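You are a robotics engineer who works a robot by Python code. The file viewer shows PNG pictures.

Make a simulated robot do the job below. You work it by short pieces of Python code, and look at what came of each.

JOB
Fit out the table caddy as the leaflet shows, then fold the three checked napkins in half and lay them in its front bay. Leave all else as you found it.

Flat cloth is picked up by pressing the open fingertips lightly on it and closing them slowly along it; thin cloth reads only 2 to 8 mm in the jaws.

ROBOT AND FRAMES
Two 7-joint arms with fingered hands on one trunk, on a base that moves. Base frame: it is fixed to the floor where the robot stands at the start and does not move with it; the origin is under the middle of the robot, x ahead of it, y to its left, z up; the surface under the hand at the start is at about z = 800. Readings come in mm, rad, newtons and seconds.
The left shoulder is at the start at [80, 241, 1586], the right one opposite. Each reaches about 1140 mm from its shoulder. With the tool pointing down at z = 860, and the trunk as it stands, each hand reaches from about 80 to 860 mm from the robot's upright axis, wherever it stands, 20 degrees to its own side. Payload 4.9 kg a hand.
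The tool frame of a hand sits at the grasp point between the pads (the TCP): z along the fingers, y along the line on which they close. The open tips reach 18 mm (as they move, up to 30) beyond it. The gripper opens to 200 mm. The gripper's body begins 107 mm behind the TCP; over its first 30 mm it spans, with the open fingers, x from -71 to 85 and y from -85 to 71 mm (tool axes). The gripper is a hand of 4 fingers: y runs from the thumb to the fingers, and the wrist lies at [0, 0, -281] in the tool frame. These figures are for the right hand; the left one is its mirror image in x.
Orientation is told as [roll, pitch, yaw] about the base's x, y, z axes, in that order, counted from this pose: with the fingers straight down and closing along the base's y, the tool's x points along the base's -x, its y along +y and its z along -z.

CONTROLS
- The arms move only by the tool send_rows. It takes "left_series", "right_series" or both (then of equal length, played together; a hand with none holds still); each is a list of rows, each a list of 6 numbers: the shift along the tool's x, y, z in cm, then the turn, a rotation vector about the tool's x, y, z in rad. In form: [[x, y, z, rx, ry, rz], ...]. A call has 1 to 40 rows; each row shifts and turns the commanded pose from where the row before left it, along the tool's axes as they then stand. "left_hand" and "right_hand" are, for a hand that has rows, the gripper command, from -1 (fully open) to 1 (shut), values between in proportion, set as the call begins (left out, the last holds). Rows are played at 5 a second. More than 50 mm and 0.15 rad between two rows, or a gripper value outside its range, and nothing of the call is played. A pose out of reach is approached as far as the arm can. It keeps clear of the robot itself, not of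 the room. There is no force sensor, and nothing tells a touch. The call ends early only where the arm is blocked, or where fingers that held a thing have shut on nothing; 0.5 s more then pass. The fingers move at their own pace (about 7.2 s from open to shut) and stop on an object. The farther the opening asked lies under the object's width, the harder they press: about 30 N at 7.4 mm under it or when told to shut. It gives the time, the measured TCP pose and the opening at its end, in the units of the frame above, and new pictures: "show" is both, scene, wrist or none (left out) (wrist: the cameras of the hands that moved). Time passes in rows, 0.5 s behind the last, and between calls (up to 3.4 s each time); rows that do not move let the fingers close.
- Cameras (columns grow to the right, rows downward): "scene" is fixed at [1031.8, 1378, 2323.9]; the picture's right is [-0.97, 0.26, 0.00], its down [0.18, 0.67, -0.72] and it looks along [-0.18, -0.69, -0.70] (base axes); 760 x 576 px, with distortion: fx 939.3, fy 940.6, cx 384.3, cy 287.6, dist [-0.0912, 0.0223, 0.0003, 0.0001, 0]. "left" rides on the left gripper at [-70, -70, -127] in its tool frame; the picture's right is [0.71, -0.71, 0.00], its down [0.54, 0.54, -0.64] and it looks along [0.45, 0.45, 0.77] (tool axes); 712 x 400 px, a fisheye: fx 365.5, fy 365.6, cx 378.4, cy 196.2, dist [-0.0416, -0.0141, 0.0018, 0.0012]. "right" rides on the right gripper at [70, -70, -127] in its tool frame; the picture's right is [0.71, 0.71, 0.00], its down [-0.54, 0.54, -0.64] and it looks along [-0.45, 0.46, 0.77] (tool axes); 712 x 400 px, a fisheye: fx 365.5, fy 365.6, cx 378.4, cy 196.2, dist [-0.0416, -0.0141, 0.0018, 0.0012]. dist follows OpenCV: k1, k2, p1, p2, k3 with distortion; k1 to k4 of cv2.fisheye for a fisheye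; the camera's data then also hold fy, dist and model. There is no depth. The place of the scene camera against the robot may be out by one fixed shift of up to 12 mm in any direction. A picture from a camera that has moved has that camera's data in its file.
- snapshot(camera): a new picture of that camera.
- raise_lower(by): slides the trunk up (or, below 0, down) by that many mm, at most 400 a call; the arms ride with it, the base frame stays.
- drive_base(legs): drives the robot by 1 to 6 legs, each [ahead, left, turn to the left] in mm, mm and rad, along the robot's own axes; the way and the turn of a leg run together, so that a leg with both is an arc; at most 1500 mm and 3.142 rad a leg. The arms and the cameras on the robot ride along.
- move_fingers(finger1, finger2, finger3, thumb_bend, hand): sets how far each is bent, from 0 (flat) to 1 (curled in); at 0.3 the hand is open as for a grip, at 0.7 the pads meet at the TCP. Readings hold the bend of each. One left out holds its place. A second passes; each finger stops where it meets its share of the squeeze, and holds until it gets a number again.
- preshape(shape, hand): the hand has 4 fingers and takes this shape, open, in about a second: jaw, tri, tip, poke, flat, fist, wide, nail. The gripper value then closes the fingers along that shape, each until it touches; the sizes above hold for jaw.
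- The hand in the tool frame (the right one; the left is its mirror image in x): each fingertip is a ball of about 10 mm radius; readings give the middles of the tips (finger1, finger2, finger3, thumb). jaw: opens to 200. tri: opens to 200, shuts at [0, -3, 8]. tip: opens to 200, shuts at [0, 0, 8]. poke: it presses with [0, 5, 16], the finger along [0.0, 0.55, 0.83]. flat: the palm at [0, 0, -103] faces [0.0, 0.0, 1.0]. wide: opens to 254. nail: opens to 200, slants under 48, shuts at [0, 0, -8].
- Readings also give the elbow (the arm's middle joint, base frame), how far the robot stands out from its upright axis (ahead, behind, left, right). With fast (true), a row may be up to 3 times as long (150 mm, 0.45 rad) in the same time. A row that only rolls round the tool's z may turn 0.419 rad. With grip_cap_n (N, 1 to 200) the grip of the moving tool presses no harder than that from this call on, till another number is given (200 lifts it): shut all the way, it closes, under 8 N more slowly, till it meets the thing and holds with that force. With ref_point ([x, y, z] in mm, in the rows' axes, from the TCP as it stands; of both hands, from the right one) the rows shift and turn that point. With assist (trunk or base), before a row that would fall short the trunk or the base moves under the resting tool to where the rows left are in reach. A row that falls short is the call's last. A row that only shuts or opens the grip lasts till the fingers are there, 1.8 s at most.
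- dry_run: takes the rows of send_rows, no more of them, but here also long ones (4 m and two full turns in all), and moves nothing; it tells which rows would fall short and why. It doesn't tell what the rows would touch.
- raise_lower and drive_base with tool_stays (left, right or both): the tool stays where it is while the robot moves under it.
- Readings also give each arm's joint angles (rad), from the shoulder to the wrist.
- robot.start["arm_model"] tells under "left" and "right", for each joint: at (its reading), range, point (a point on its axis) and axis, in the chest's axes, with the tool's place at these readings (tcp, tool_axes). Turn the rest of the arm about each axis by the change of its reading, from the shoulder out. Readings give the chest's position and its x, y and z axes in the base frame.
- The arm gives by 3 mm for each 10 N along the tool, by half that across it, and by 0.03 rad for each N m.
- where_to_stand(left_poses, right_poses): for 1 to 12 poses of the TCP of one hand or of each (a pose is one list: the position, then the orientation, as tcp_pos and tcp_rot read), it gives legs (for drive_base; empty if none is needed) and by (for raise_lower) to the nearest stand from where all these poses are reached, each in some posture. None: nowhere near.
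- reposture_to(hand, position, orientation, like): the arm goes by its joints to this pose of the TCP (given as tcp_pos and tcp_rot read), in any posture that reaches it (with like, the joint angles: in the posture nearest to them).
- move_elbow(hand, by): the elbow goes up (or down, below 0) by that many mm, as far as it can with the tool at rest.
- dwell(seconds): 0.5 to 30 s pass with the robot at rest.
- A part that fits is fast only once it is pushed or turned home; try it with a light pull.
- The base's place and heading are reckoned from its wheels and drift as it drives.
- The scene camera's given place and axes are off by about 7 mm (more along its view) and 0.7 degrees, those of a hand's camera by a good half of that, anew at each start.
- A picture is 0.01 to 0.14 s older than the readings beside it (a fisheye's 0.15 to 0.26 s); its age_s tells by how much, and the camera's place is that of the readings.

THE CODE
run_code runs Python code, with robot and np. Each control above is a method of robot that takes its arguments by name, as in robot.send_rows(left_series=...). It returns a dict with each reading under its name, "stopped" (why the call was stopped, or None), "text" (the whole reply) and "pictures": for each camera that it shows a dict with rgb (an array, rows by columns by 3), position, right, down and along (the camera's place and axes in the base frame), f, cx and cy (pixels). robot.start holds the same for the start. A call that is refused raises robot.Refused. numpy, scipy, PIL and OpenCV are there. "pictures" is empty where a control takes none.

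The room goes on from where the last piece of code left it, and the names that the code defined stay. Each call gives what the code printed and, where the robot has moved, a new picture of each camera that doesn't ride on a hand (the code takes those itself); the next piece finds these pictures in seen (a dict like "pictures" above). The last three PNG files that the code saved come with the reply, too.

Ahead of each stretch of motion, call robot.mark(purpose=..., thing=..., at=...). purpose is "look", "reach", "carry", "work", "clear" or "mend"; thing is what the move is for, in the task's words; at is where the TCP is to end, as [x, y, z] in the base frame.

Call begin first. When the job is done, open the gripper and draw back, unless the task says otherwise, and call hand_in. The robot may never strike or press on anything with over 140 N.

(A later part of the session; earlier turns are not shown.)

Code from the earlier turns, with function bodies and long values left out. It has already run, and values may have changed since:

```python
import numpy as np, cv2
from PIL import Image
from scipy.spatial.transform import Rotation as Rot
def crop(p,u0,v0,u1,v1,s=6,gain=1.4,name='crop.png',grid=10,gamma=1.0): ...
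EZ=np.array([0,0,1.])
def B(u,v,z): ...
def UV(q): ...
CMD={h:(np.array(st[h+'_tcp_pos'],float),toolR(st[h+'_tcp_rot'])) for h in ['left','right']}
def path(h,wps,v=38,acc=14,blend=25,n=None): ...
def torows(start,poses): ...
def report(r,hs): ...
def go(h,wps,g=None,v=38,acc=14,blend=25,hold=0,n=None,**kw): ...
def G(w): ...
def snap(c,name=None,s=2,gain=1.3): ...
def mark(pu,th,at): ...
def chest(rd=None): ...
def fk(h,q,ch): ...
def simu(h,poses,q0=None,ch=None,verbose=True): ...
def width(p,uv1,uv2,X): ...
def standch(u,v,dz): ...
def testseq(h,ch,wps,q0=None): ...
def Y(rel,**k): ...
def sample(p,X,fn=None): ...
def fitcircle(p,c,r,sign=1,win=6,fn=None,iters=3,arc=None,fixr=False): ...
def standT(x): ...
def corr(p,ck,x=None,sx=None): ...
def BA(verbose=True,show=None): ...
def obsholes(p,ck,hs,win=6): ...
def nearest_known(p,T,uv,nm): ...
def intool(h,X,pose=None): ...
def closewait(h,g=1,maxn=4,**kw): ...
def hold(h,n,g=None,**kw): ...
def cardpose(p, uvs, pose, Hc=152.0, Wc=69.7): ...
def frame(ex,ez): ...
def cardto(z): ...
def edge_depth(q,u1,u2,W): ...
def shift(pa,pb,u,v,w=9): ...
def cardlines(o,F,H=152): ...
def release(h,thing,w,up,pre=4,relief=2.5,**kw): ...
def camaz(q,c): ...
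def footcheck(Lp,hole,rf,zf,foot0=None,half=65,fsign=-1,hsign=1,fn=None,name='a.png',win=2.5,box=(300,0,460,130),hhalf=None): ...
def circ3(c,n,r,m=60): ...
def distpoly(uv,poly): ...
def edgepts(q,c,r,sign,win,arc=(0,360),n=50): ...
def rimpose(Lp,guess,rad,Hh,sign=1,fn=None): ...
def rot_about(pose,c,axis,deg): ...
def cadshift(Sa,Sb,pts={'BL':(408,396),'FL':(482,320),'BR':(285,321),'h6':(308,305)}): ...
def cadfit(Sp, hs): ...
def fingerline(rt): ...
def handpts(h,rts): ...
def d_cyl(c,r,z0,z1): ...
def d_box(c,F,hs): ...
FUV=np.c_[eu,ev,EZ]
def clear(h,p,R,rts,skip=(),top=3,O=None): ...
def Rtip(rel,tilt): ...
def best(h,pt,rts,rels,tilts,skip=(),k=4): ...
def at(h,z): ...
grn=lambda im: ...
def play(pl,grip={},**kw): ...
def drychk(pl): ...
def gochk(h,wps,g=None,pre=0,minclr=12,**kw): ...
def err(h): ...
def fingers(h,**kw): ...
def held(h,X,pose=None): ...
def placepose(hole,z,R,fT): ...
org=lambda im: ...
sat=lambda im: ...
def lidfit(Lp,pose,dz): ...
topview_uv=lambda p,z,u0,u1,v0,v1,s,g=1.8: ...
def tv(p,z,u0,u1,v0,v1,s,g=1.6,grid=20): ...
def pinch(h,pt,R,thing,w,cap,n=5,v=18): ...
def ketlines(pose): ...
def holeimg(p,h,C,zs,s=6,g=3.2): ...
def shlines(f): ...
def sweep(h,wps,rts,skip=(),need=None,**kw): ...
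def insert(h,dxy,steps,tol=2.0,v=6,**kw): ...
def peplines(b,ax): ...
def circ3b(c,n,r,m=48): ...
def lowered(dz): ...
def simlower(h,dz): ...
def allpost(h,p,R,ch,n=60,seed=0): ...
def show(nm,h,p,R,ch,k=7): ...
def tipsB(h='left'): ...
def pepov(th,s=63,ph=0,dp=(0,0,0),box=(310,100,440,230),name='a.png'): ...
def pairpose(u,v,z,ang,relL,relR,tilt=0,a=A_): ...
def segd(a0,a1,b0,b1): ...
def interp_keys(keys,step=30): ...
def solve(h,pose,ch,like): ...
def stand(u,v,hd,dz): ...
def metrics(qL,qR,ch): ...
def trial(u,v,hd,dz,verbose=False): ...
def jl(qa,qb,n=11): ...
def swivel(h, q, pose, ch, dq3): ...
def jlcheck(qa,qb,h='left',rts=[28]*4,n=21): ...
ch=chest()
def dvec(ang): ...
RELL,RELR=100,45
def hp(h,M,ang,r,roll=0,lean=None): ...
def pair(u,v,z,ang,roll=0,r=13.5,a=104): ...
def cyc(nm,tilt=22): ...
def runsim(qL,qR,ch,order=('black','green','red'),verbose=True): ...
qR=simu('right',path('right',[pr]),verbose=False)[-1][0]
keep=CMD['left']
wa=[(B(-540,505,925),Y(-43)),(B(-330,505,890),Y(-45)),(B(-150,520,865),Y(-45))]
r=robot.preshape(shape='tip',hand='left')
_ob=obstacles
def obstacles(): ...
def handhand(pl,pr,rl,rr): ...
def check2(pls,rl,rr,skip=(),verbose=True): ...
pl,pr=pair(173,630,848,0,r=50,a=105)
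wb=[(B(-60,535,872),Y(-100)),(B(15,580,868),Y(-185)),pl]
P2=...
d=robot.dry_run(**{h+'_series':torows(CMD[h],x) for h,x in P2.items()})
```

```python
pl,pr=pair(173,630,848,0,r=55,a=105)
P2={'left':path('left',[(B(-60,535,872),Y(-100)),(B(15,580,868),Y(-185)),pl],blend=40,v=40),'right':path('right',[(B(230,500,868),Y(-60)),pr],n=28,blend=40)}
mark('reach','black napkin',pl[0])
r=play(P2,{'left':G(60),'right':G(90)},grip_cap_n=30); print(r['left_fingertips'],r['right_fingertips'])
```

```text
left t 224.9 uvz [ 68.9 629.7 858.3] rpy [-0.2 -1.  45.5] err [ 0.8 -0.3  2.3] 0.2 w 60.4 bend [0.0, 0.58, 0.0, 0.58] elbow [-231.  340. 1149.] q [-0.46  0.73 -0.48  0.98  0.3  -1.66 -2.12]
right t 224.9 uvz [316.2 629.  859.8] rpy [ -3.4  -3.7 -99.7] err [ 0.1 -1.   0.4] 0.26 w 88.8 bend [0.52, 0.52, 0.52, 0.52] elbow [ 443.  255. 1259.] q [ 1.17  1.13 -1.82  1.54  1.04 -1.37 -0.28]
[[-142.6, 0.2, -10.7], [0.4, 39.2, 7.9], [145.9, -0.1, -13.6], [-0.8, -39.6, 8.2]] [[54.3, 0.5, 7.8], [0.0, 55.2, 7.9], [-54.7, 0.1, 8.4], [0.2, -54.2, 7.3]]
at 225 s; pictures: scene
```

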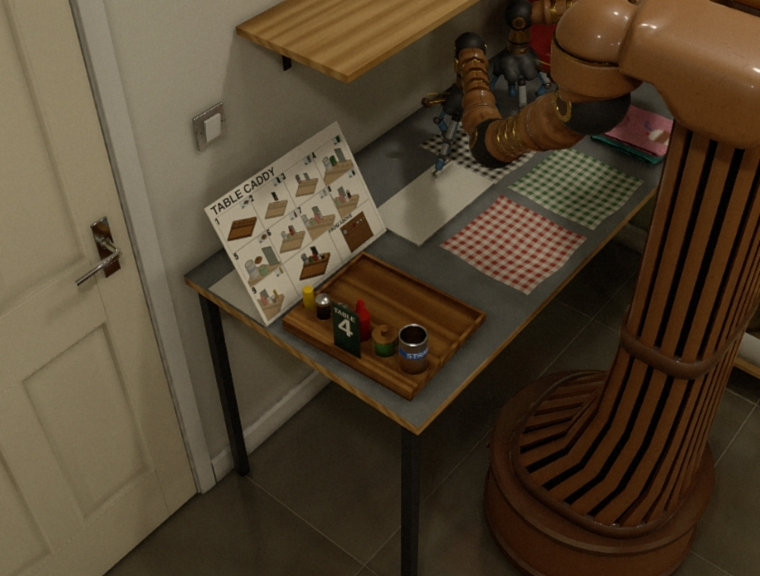

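```python
L=snap('left','l.png'); Rr=snap('right','r.png'); S=snap('scene')
def napview(u0,u1,v0,v1,z=801.5,s=2.2,name='a.png'):
    ims=[tv(corr(p,k),z,u0,u1,v0,v1,s,1.5,20) for p,k in ((L,'left'),(Rr,'right'))]
    for im in ims:
        for h in ('left','right'):
            for t in UV(tipsB(h)): cv2.circle(im,(int((t[0]-u0)*s),int((v1-t[1])*s)),5,(255,0,255),1)
    Image.fromarray(np.hstack(ims)).save(name)
napview(0,380,470,790)
print(UV(tipsB('left')).round(1),UV(tipsB('right')).round(1))
```

```text
[[-71.2 604.2 871.4]
 [ 76.1 591.2 850.3]
 [212.7 655.6 869.4]
 [ 61.  668.5 850.2]] [[278.2 591.1 848.5]
 [278.  668.2 848.7]
 [355.4 667.7 855. ]
 [354.8 590.5 855.7]]
at 225 s; pictures: l.png, r.png, a.png
```

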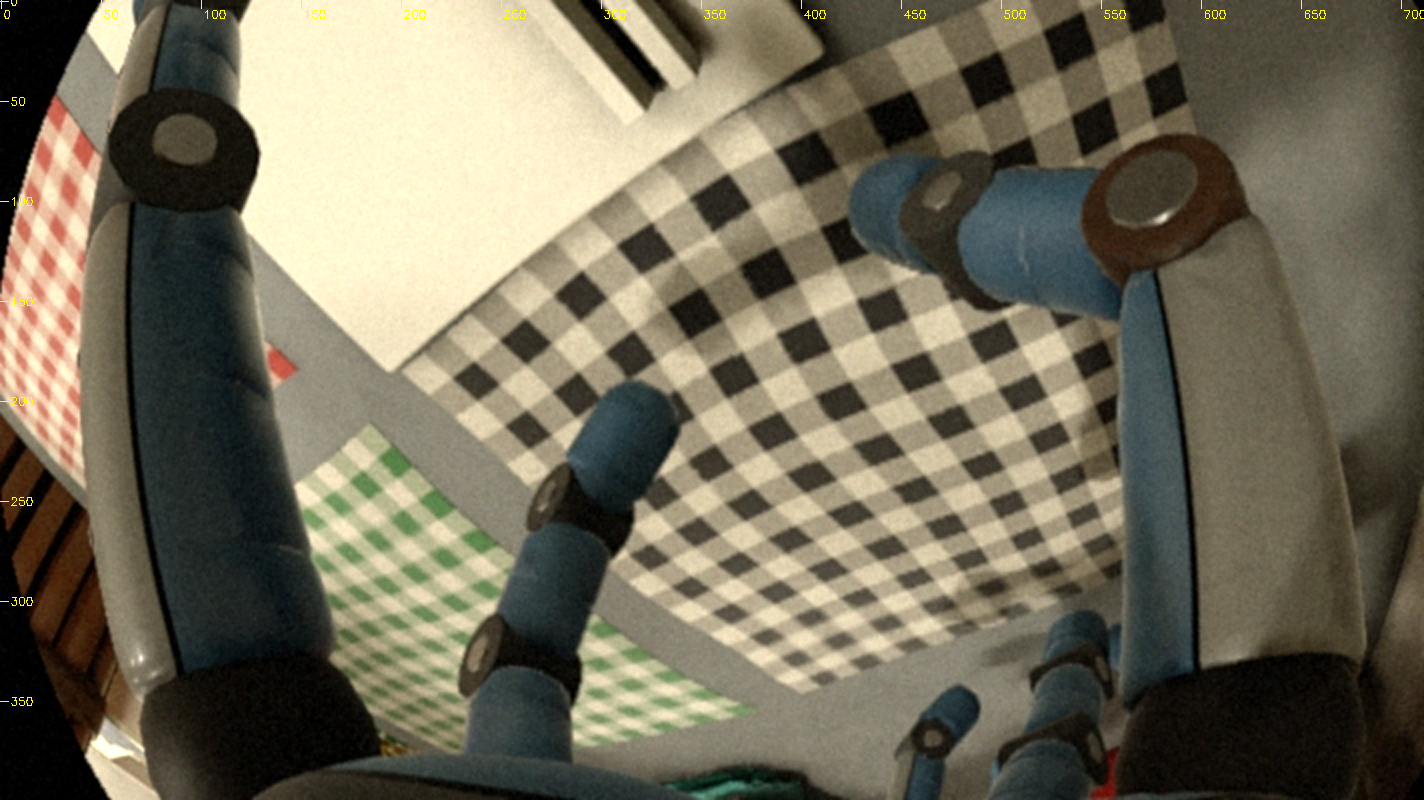

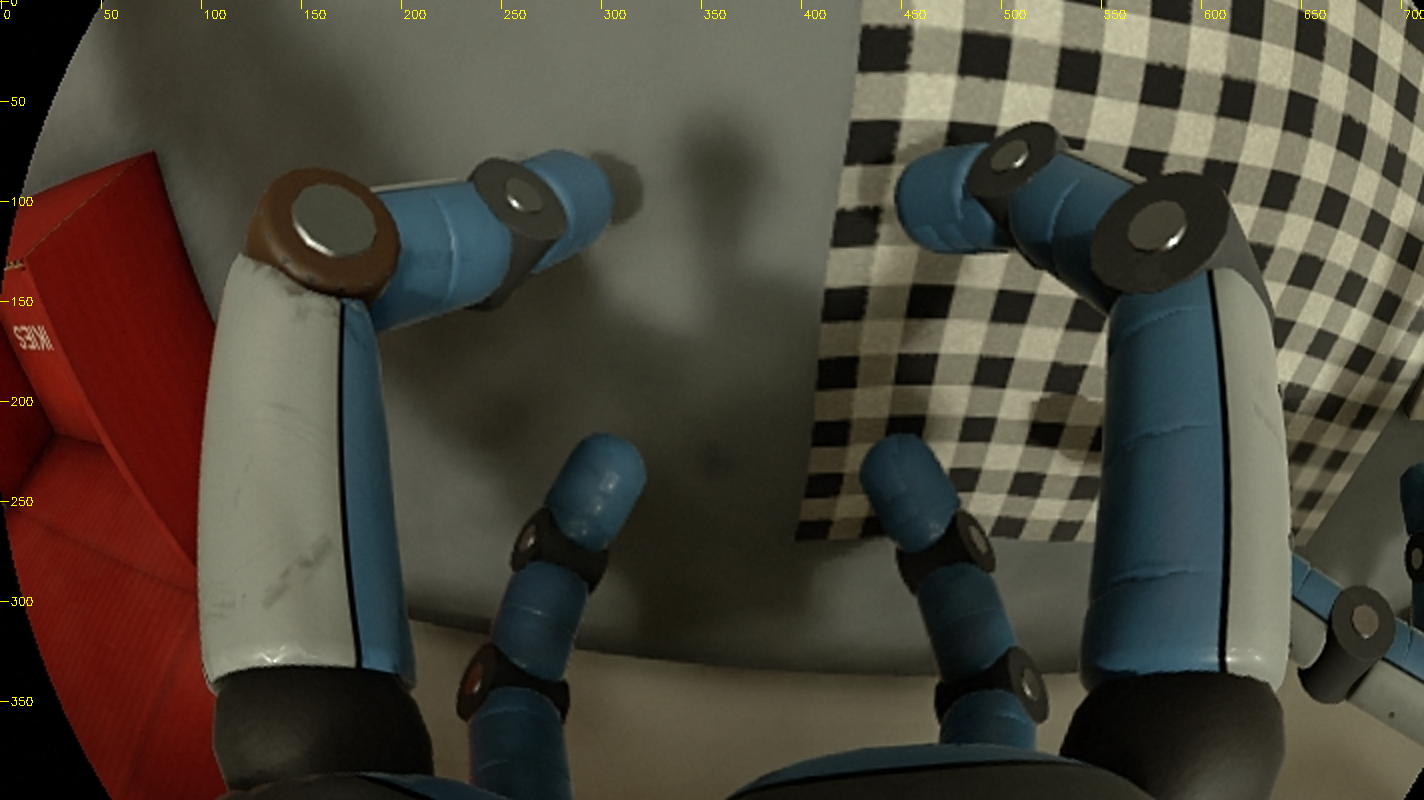

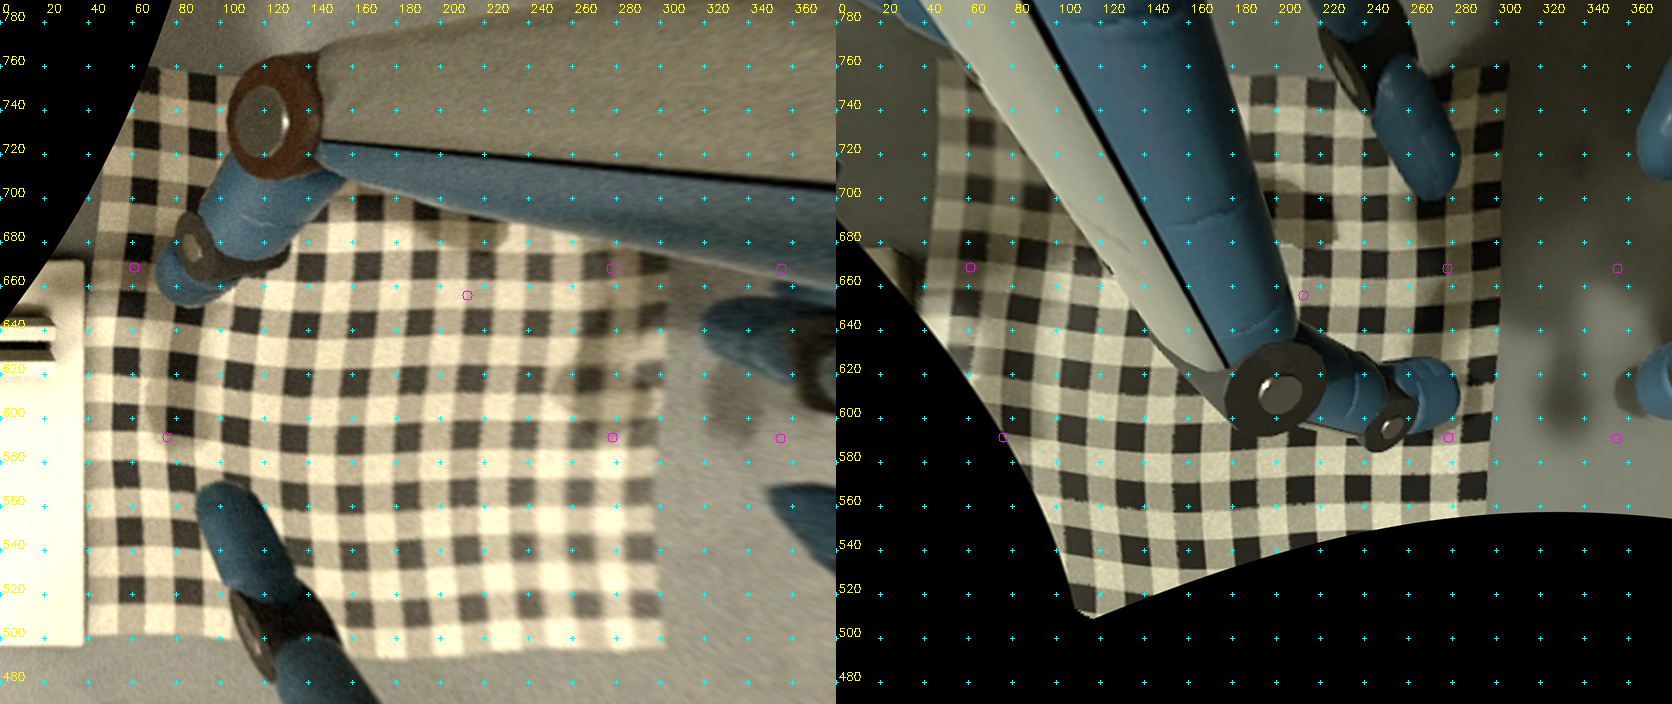

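```python
def setM(ML,MR,rR,roll=0):
    d=UV(MR-ML); ang=np.degrees(np.arctan2(d[1],d[0])); return hp('left',ML,ang,0,roll),hp('right',MR,ang,rR,roll)
EO={h:err(h).copy() for h in ('left','right')}
ML=B(66,632,810.0); MR=B(275,627.5,810.0)
pl,pr=setM(ML,MR,54.6)
pl=(pl[0]-EO['left'],pl[1]); pr=(pr[0]-EO['right'],pr[1])
P2={h:path(h,[(p+[0,0,8],R),(p,R)],n=6,blend=2) for h,(p,R) in (('left',pl),('right',pr))}
mark('reach','black napkin',pl[0])
r=play(P2); print(r['left_fingertips'],r['right_fingertips'])
print(UV(tipsB('left')).round(1),UV(tipsB('right')).round(1))
```

```text
left t 226.6 uvz [ 66.8 632.2 819.7] rpy [-0.2 -0.8 44.2] err [ 1.4 -0.1  4. ] 0.22 w 60.8 bend [0.0, 0.58, 0.0, 0.58] elbow [-227.  339. 1152.] q [-0.48  0.74 -0.48  0.87  0.3  -1.56 -2.16]
right t 226.6 uvz [311.8 626.1 822.3] rpy [  -3.3   -3.2 -101. ] err [-0.8 -1.5  1.4] 0.42 w 89.0 bend [0.52, 0.52, 0.52, 0.52] elbow [ 430.  258. 1242.] q [ 1.15  1.09 -1.85  1.47  1.02 -1.32 -0.27]
[[-142.6, 0.2, -10.7], [0.4, 39.2, 7.9], [145.9, -0.1, -13.6], [-0.8, -39.6, 8.2]] [[55.1, -0.9, 8.7], [0.9, 54.0, 8.2], [-54.7, 0.1, 8.4], [0.2, -54.2, 7.3]]
[[-73.9 609.9 832.4]
 [ 73.1 593.5 811.6]
 [211.1 654.8 831.3]
 [ 59.7 671.2 811.7]] [[273.3 587.4 810.6]
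 [274.7 664.6 811. ]
 [351.9 663.9 817. ]
 [349.5 586.7 818.1]]
at 227 s; pictures: scene
```

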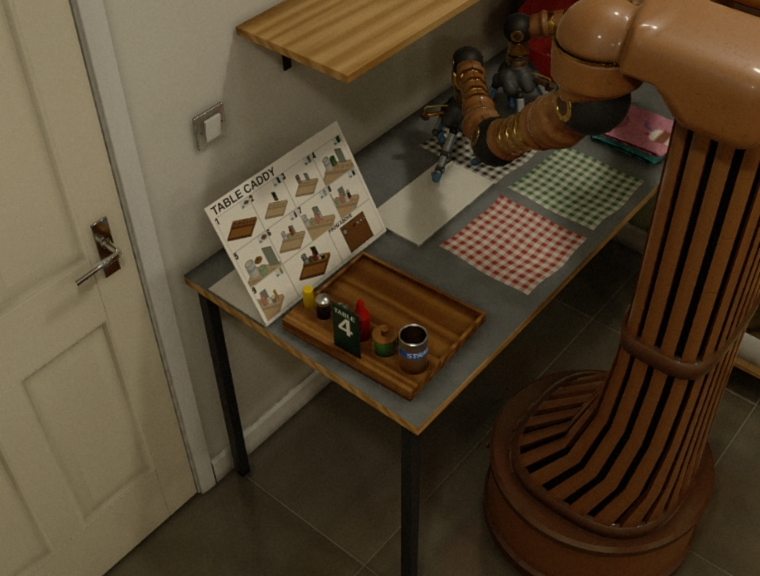

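```python
def closerows(ML,MR,r0,n=17,r1=13.0,slack=2.0):
    d=(MR-ML)/np.linalg.norm(MR-ML); out={'left':[],'right':[]}
    for i in range(1,n+1):
        rr=max(r1,r0-2.78*i); s=(r0-rr)/(r0-r1)
        a,b=setM(ML,MR-d*slack*s,rr)
        out['left'].append((a[0]-EO['left'],a[1])); out['right'].append((b[0]-EO['right'],b[1]))
    return out
P2=closerows(ML,MR,54.6)
mark('work','black napkin',P2['left'][-1][0])
r=play(P2,{'left':1,'right':1},grip_cap_n=28); print(r['left_fingertips'],r['right_fingertips'])
print(UV(tipsB('left')).round(1),UV(tipsB('right')).round(1))
L=snap('left','l.png'); Rr=snap('right','r.png')
```

```text
left t 230.5 uvz [ 66.4 632.  818.5] rpy [-0.4 -0.9 44.1] err [ 1.  -0.3  2.8] 0.24 w 8.4 bend [0.18, 0.72, 0.17, 0.65] elbow [-226.  340. 1152.] q [-0.48  0.74 -0.48  0.86  0.3  -1.55 -2.16]
right t 230.5 uvz [280.2 626.9 824.2] rpy [  -3.4   -3.4 -101. ] err [-1.1 -1.4  5.9] 0.28 w 0.0 bend [0.67, 0.68, 0.66, 0.72] elbow [ 421.  267. 1236.] q [ 1.12  1.08 -1.84  1.5   1.   -1.34 -0.21]
[[-128.2, -0.2, -0.5], [0.0, 0.6, 6.8], [129.1, 0.2, -0.8], [-0.5, -17.7, 5.4]] [[11.4, -0.4, 13.6], [-0.1, 14.1, 7.8], [-10.8, 1.1, 13.1], [-0.1, -9.4, 12.7]]
[[-60.3 612.5 821.1]
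 [ 66.3 631.4 811.7]
 [194.  651.6 817.2]
 [ 63.1 649.4 813.2]] [[273.4 618.7 810. ]
 [271.3 637.2 815.6]
 [288.4 635.1 811.7]
 [287.8 620.1 812.1]]
at 232 s; pictures: scene, l.png, r.png
```

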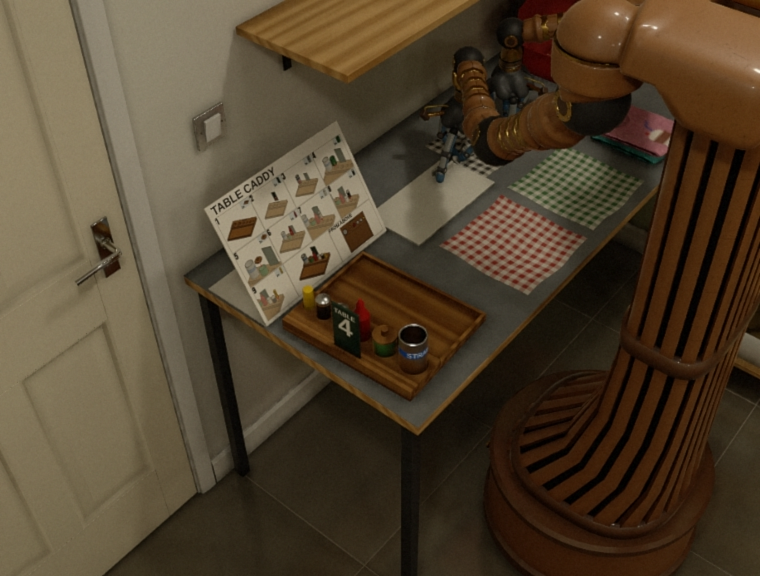

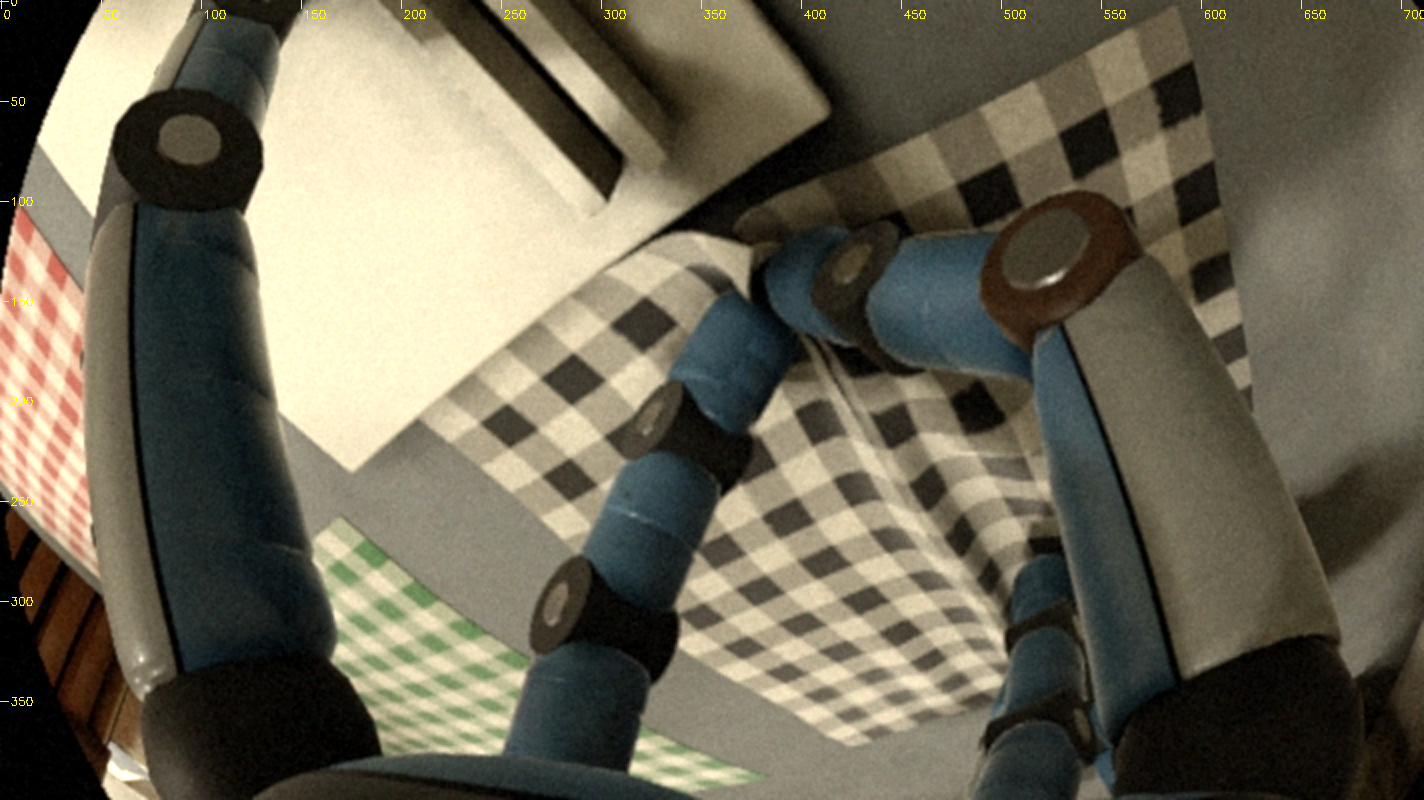

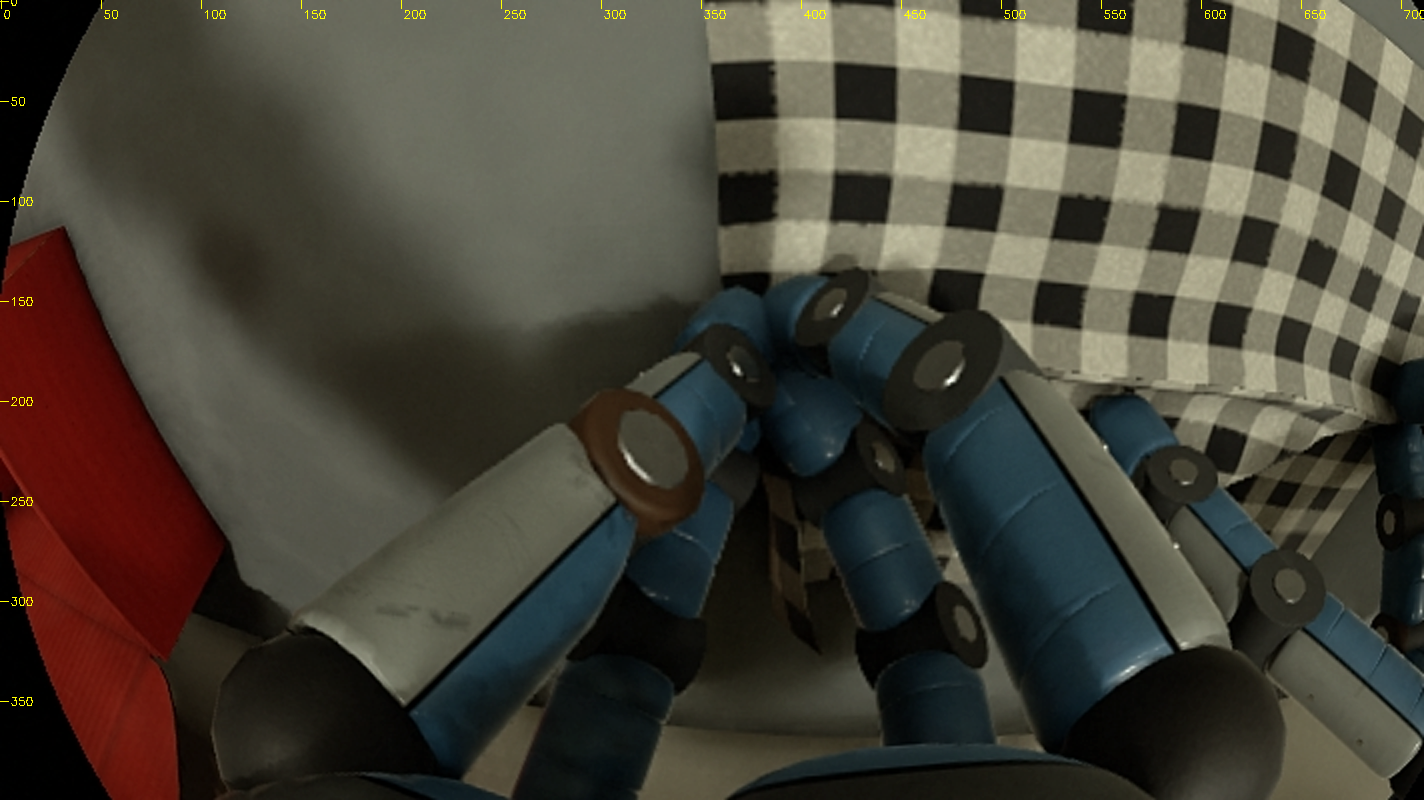

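```python
P2={h:path(h,[(CMD[h][0]+B(0,-3,35 if h=='left' else 39),CMD[h][1])],n=5) for h in ('left','right')}
mark('work','black napkin',P2['left'][-1][0])
r=play(P2); print(r['left_fingertips'],r['right_fingertips'])
```

```text
left t 233.5 uvz [ 65.8 629.1 852.8] rpy [-0.4 -1.  44.1] err [ 0.4 -0.2  2.1] 0.24 w 8.4 bend [0.26, 0.72, 0.26, 0.65] elbow [-234.  339. 1145.] q [-0.45  0.72 -0.49  0.99  0.3  -1.65 -2.14]
right t 233.5 uvz [280.2 624.2 857.6] rpy [  -3.5   -3.6 -101. ] err [-1.2 -1.1  0.3] 0.19 w 0.0 bend [0.68, 0.71, 0.67, 0.7] elbow [ 435.  263. 1252.] q [ 1.14  1.12 -1.83  1.59  1.03 -1.39 -0.18]
[[-115.9, -0.2, 5.7], [0.0, 0.6, 6.8], [115.3, 0.8, 5.8], [-0.5, -17.7, 5.4]] [[12.5, 0.2, 11.3], [-0.4, 9.2, 5.1], [-12.2, 2.2, 10.6], [-0.6, -7.9, 10.5]]
at 233 s; pictures: scene
```

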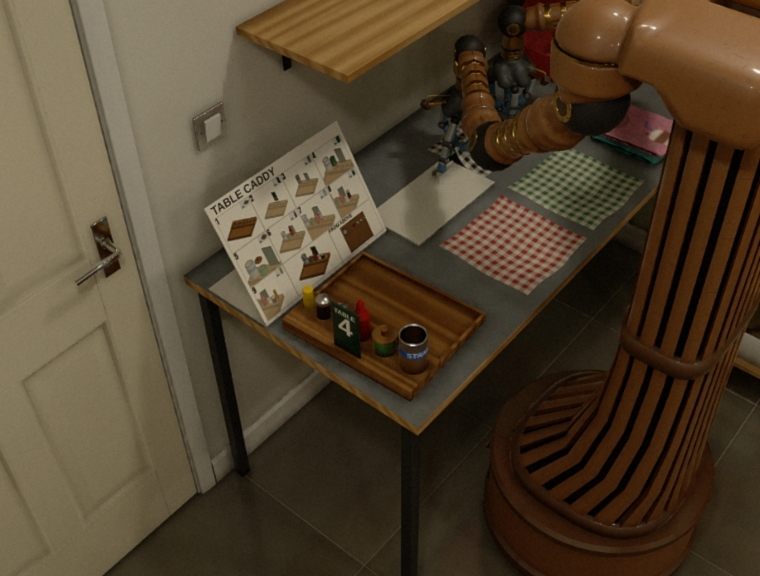

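```python
L=snap('left','l.png'); Rr=snap('right','r.png'); S=snap('scene'); crop(S,400,30,600,210,6,1.7,'a.png',20);
```

```text
at 233 s; pictures: l.png, r.png, a.png
```

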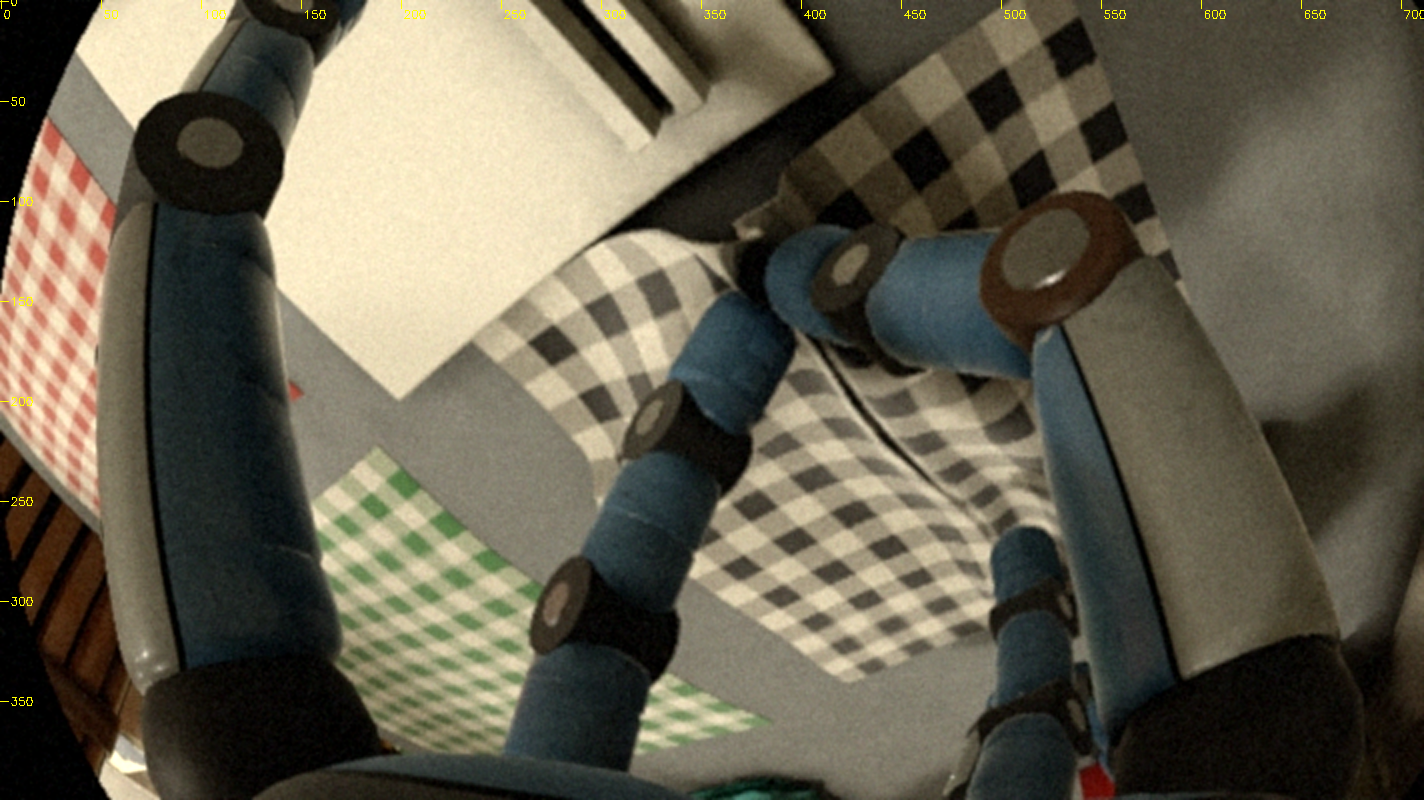

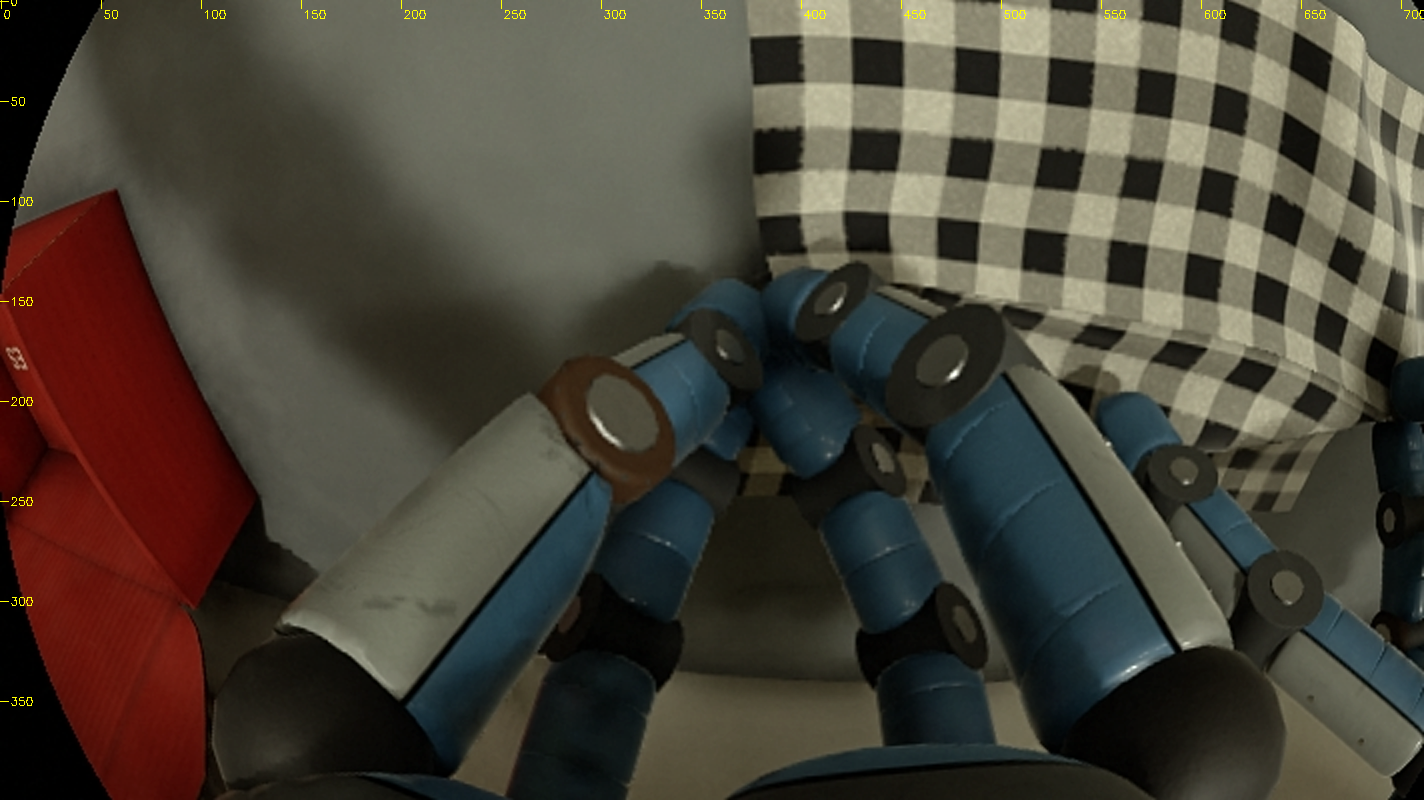

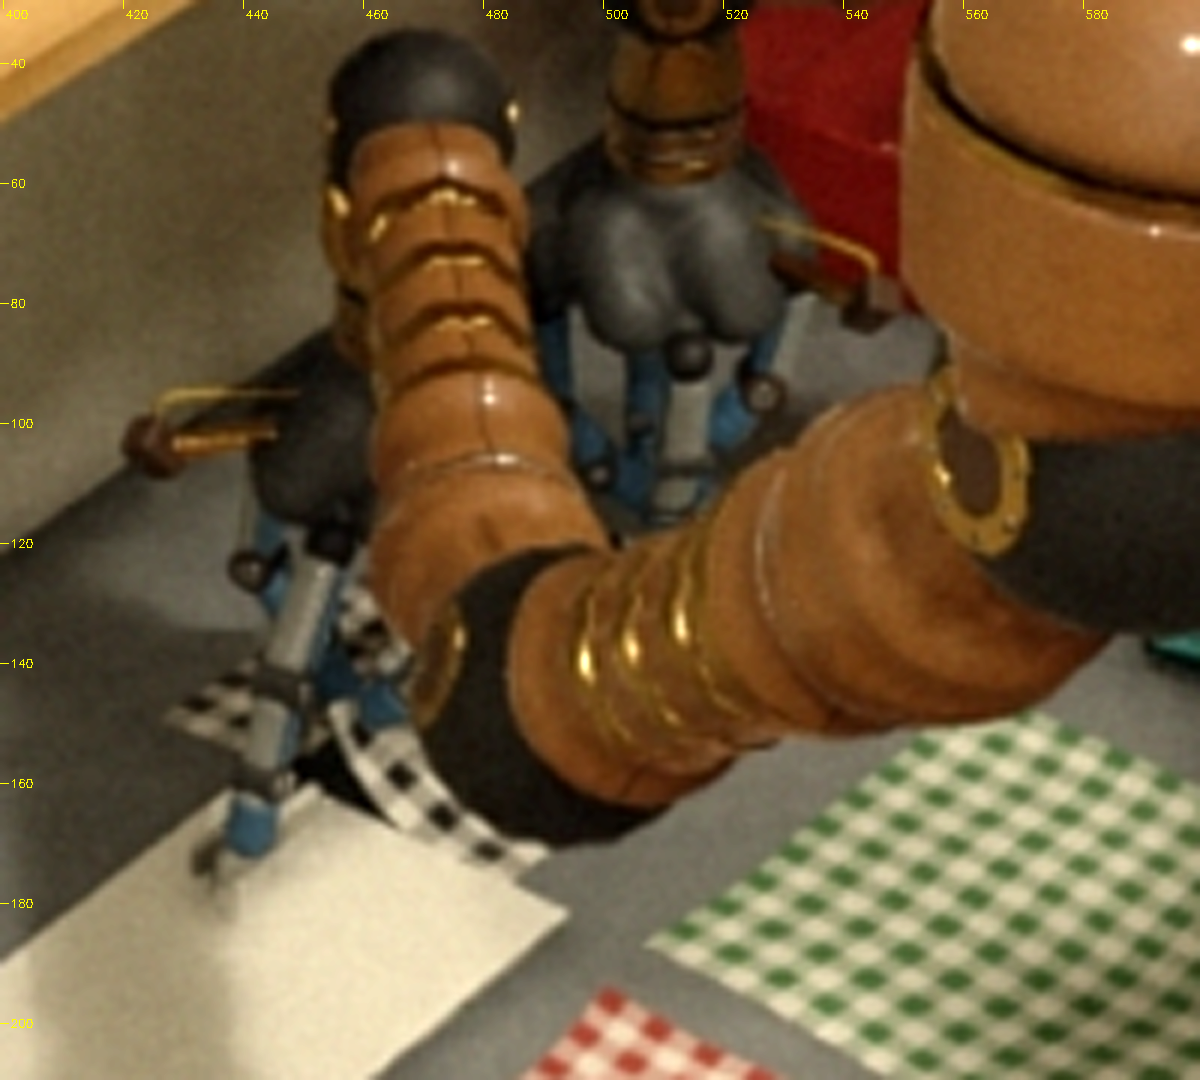

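```python
napview(0,380,470,790)
crop(Rr,300,80,712,330,4,1.6,'b.png',20); crop(L,330,90,600,360,5,1.4,'c.png',20);
```

```text
at 233 s; pictures: a.png, b.png, c.png
```

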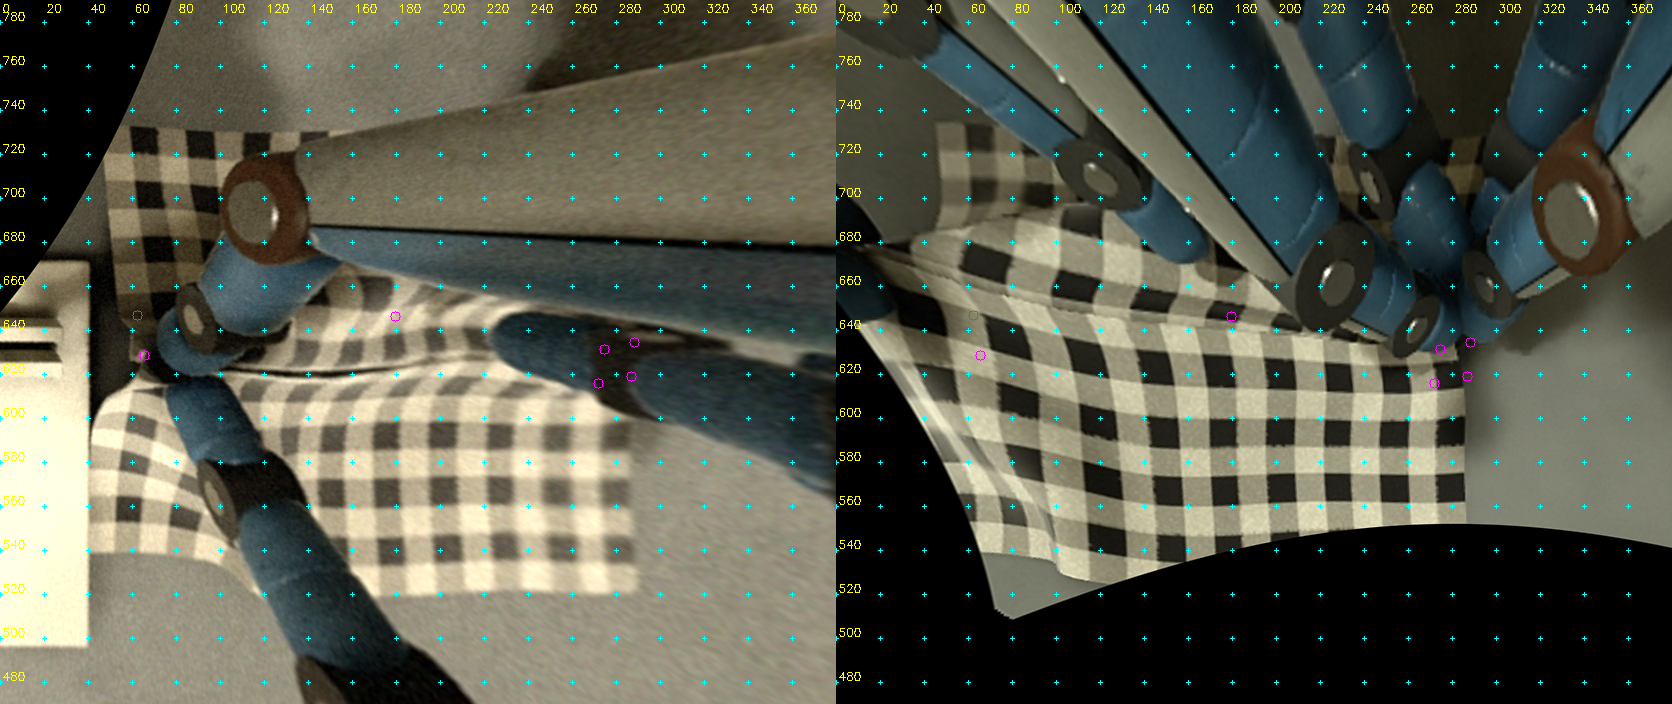

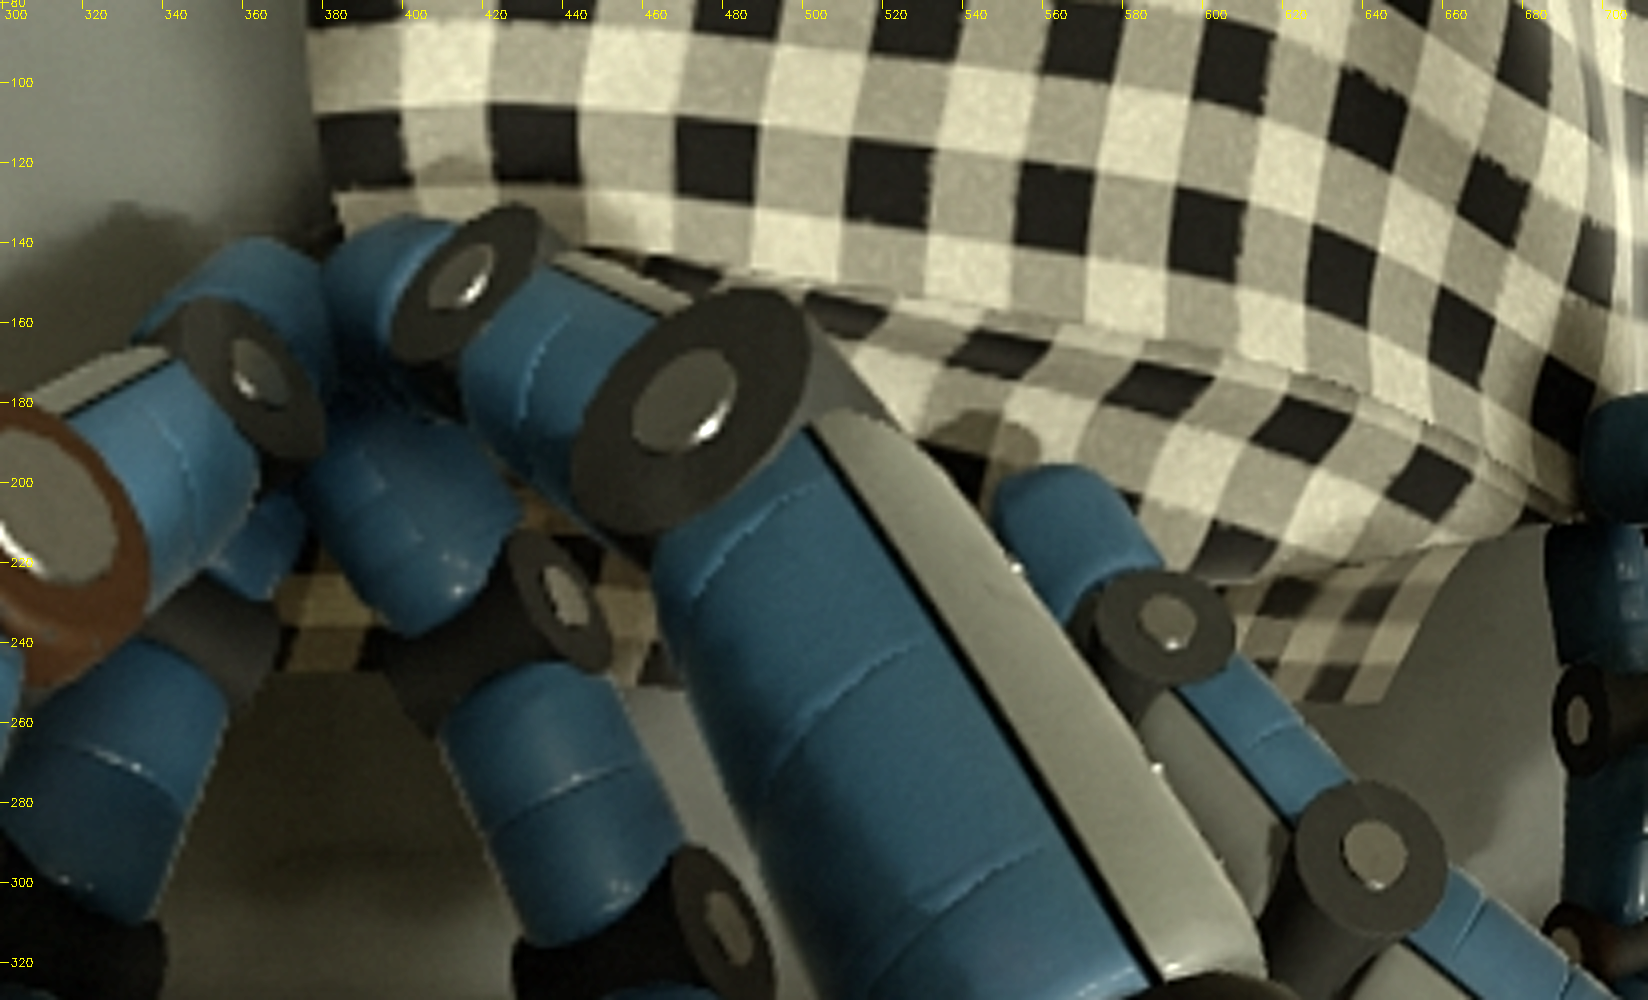

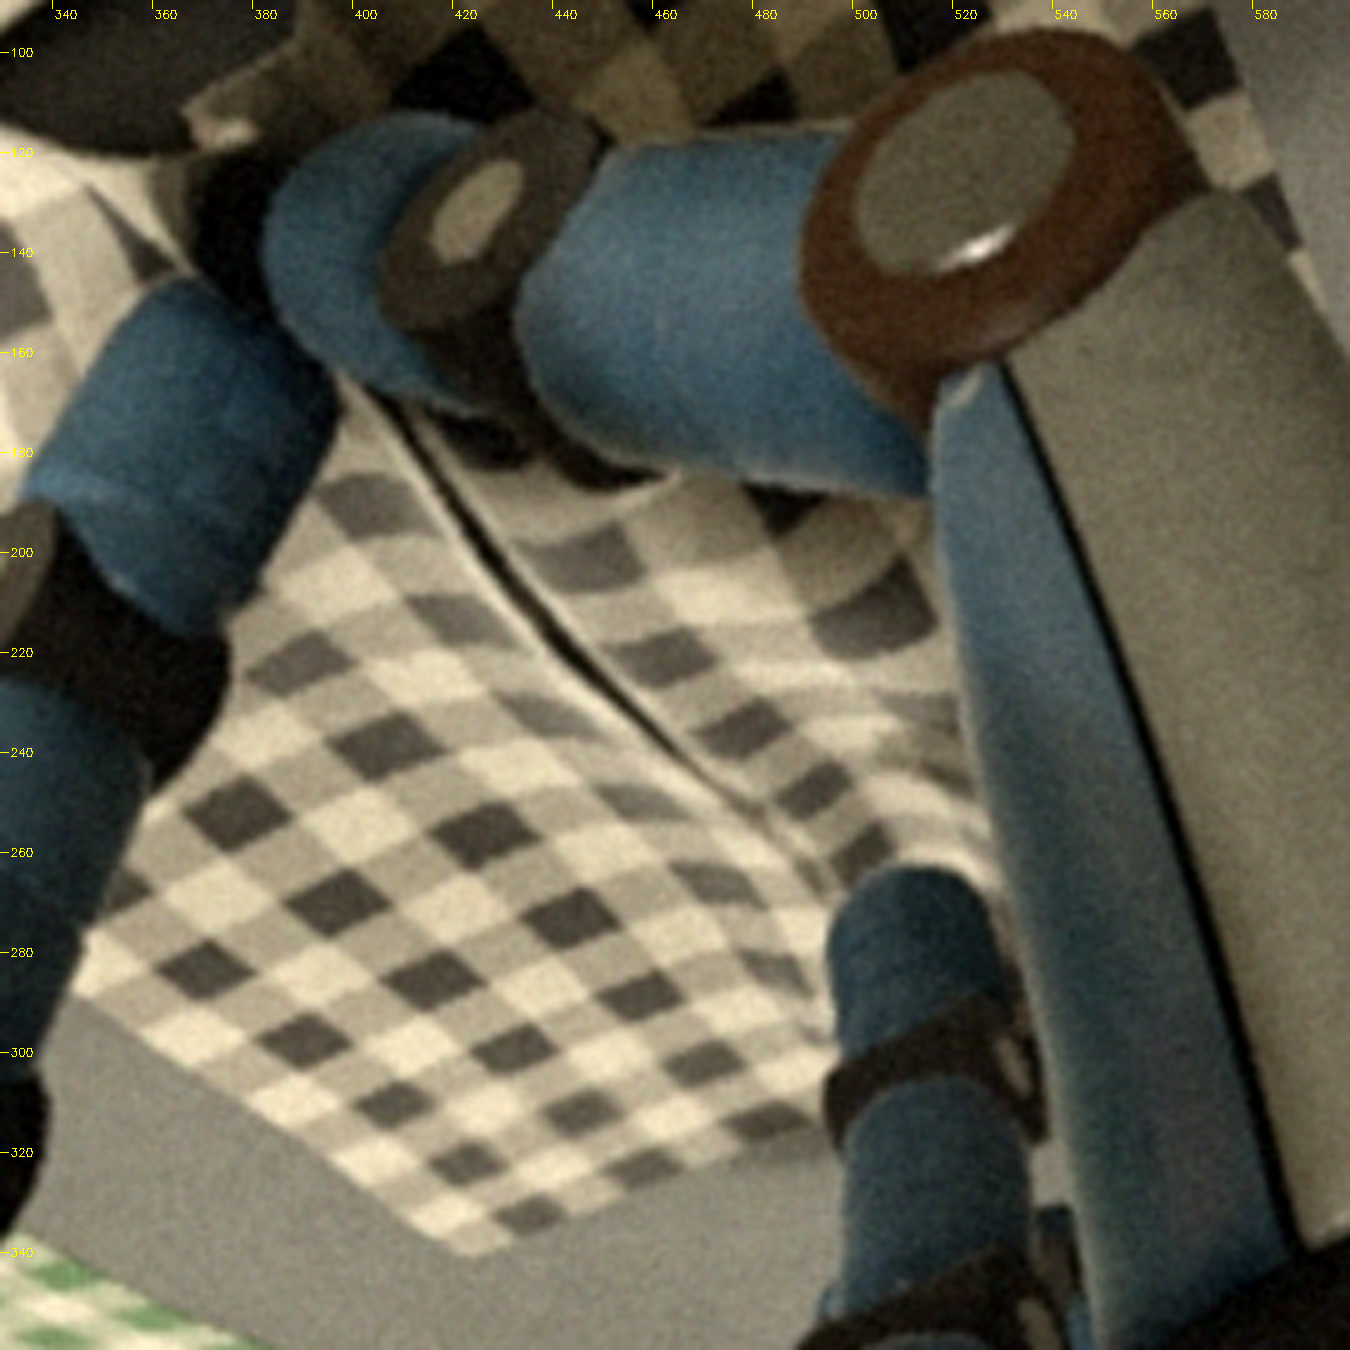

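```python
RELR=-80
def hp(h,M,ang,r=0,roll=0,lean=0):
    d=dvec(ang); din=d if h=='left' else -d
    R=Rot.from_rotvec(np.cross(EZ,din)*np.radians(lean)).as_matrix()@Y((RELL if h=='left' else RELR)+ang)
    R=Rot.from_rotvec(d*np.radians(roll)).as_matrix()@R
    return (np.array(M)-R[:,2]*8,R)
pr=hp('right',B(272,632,868),-1)
print(handhand(CMD['left'],pr,[116,10,116,18],[None,110,None,110]),handhand(CMD['left'],hp('right',B(258,632,811),-1),[116,10,116,18],[None,30,None,30]))
mark('mend','black napkin',pr[0])
r=go('right',[pr],v=30)
r=robot.preshape(shape='tip',hand='right'); report(r,['right']); print(r['right_fingertips'])
```

```text
(5.2, 'f3', 'f1') (3.2, 'f3', 'f1')
right t 235.7 uvz [270.7 630.9 875.8] rpy [   0.1    0.  -135.7] err [-1.3 -1.1 -0.2] 0.12 w 1.6 bend [0.68, 0.7, 0.68, 0.7] elbow [ 425.  247. 1223.] q [ 1.18  1.03 -1.7   1.58  1.02 -1.47  0.32]
right t 236.6 uvz [270.9 630.8 875.8] rpy [   0.1    0.  -135.7] err [-1.1 -1.2 -0.2] 0.12 w 191.2 bend [0.0, 0.32, 0.12, 0.32] elbow [ 425.  247. 1223.] q [ 1.18  1.03 -1.7   1.58  1.02 -1.47  0.32]
[[141.7, 1.4, -8.7], [-0.5, 105.4, 9.2], [-135.1, 1.0, -4.4], [-0.1, -106.6, 9.5]]
at 237 s; pictures: scene
```

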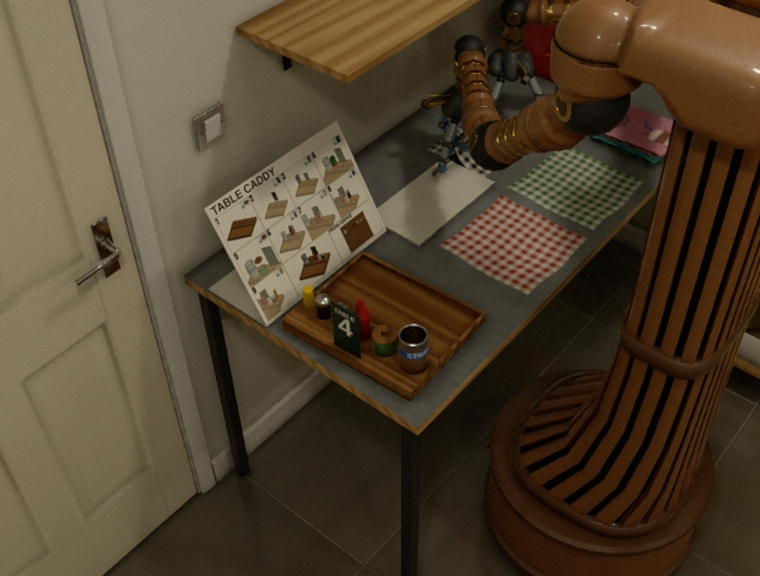

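```python
L=snap('left'); Rr=snap('right','r.png'); napview(100,340,500,760,s=3.2); crop(Rr,260,40,560,280,5,1.6,'b.png',20);
```

```text
at 237 s; pictures: r.png, a.png, b.png
```

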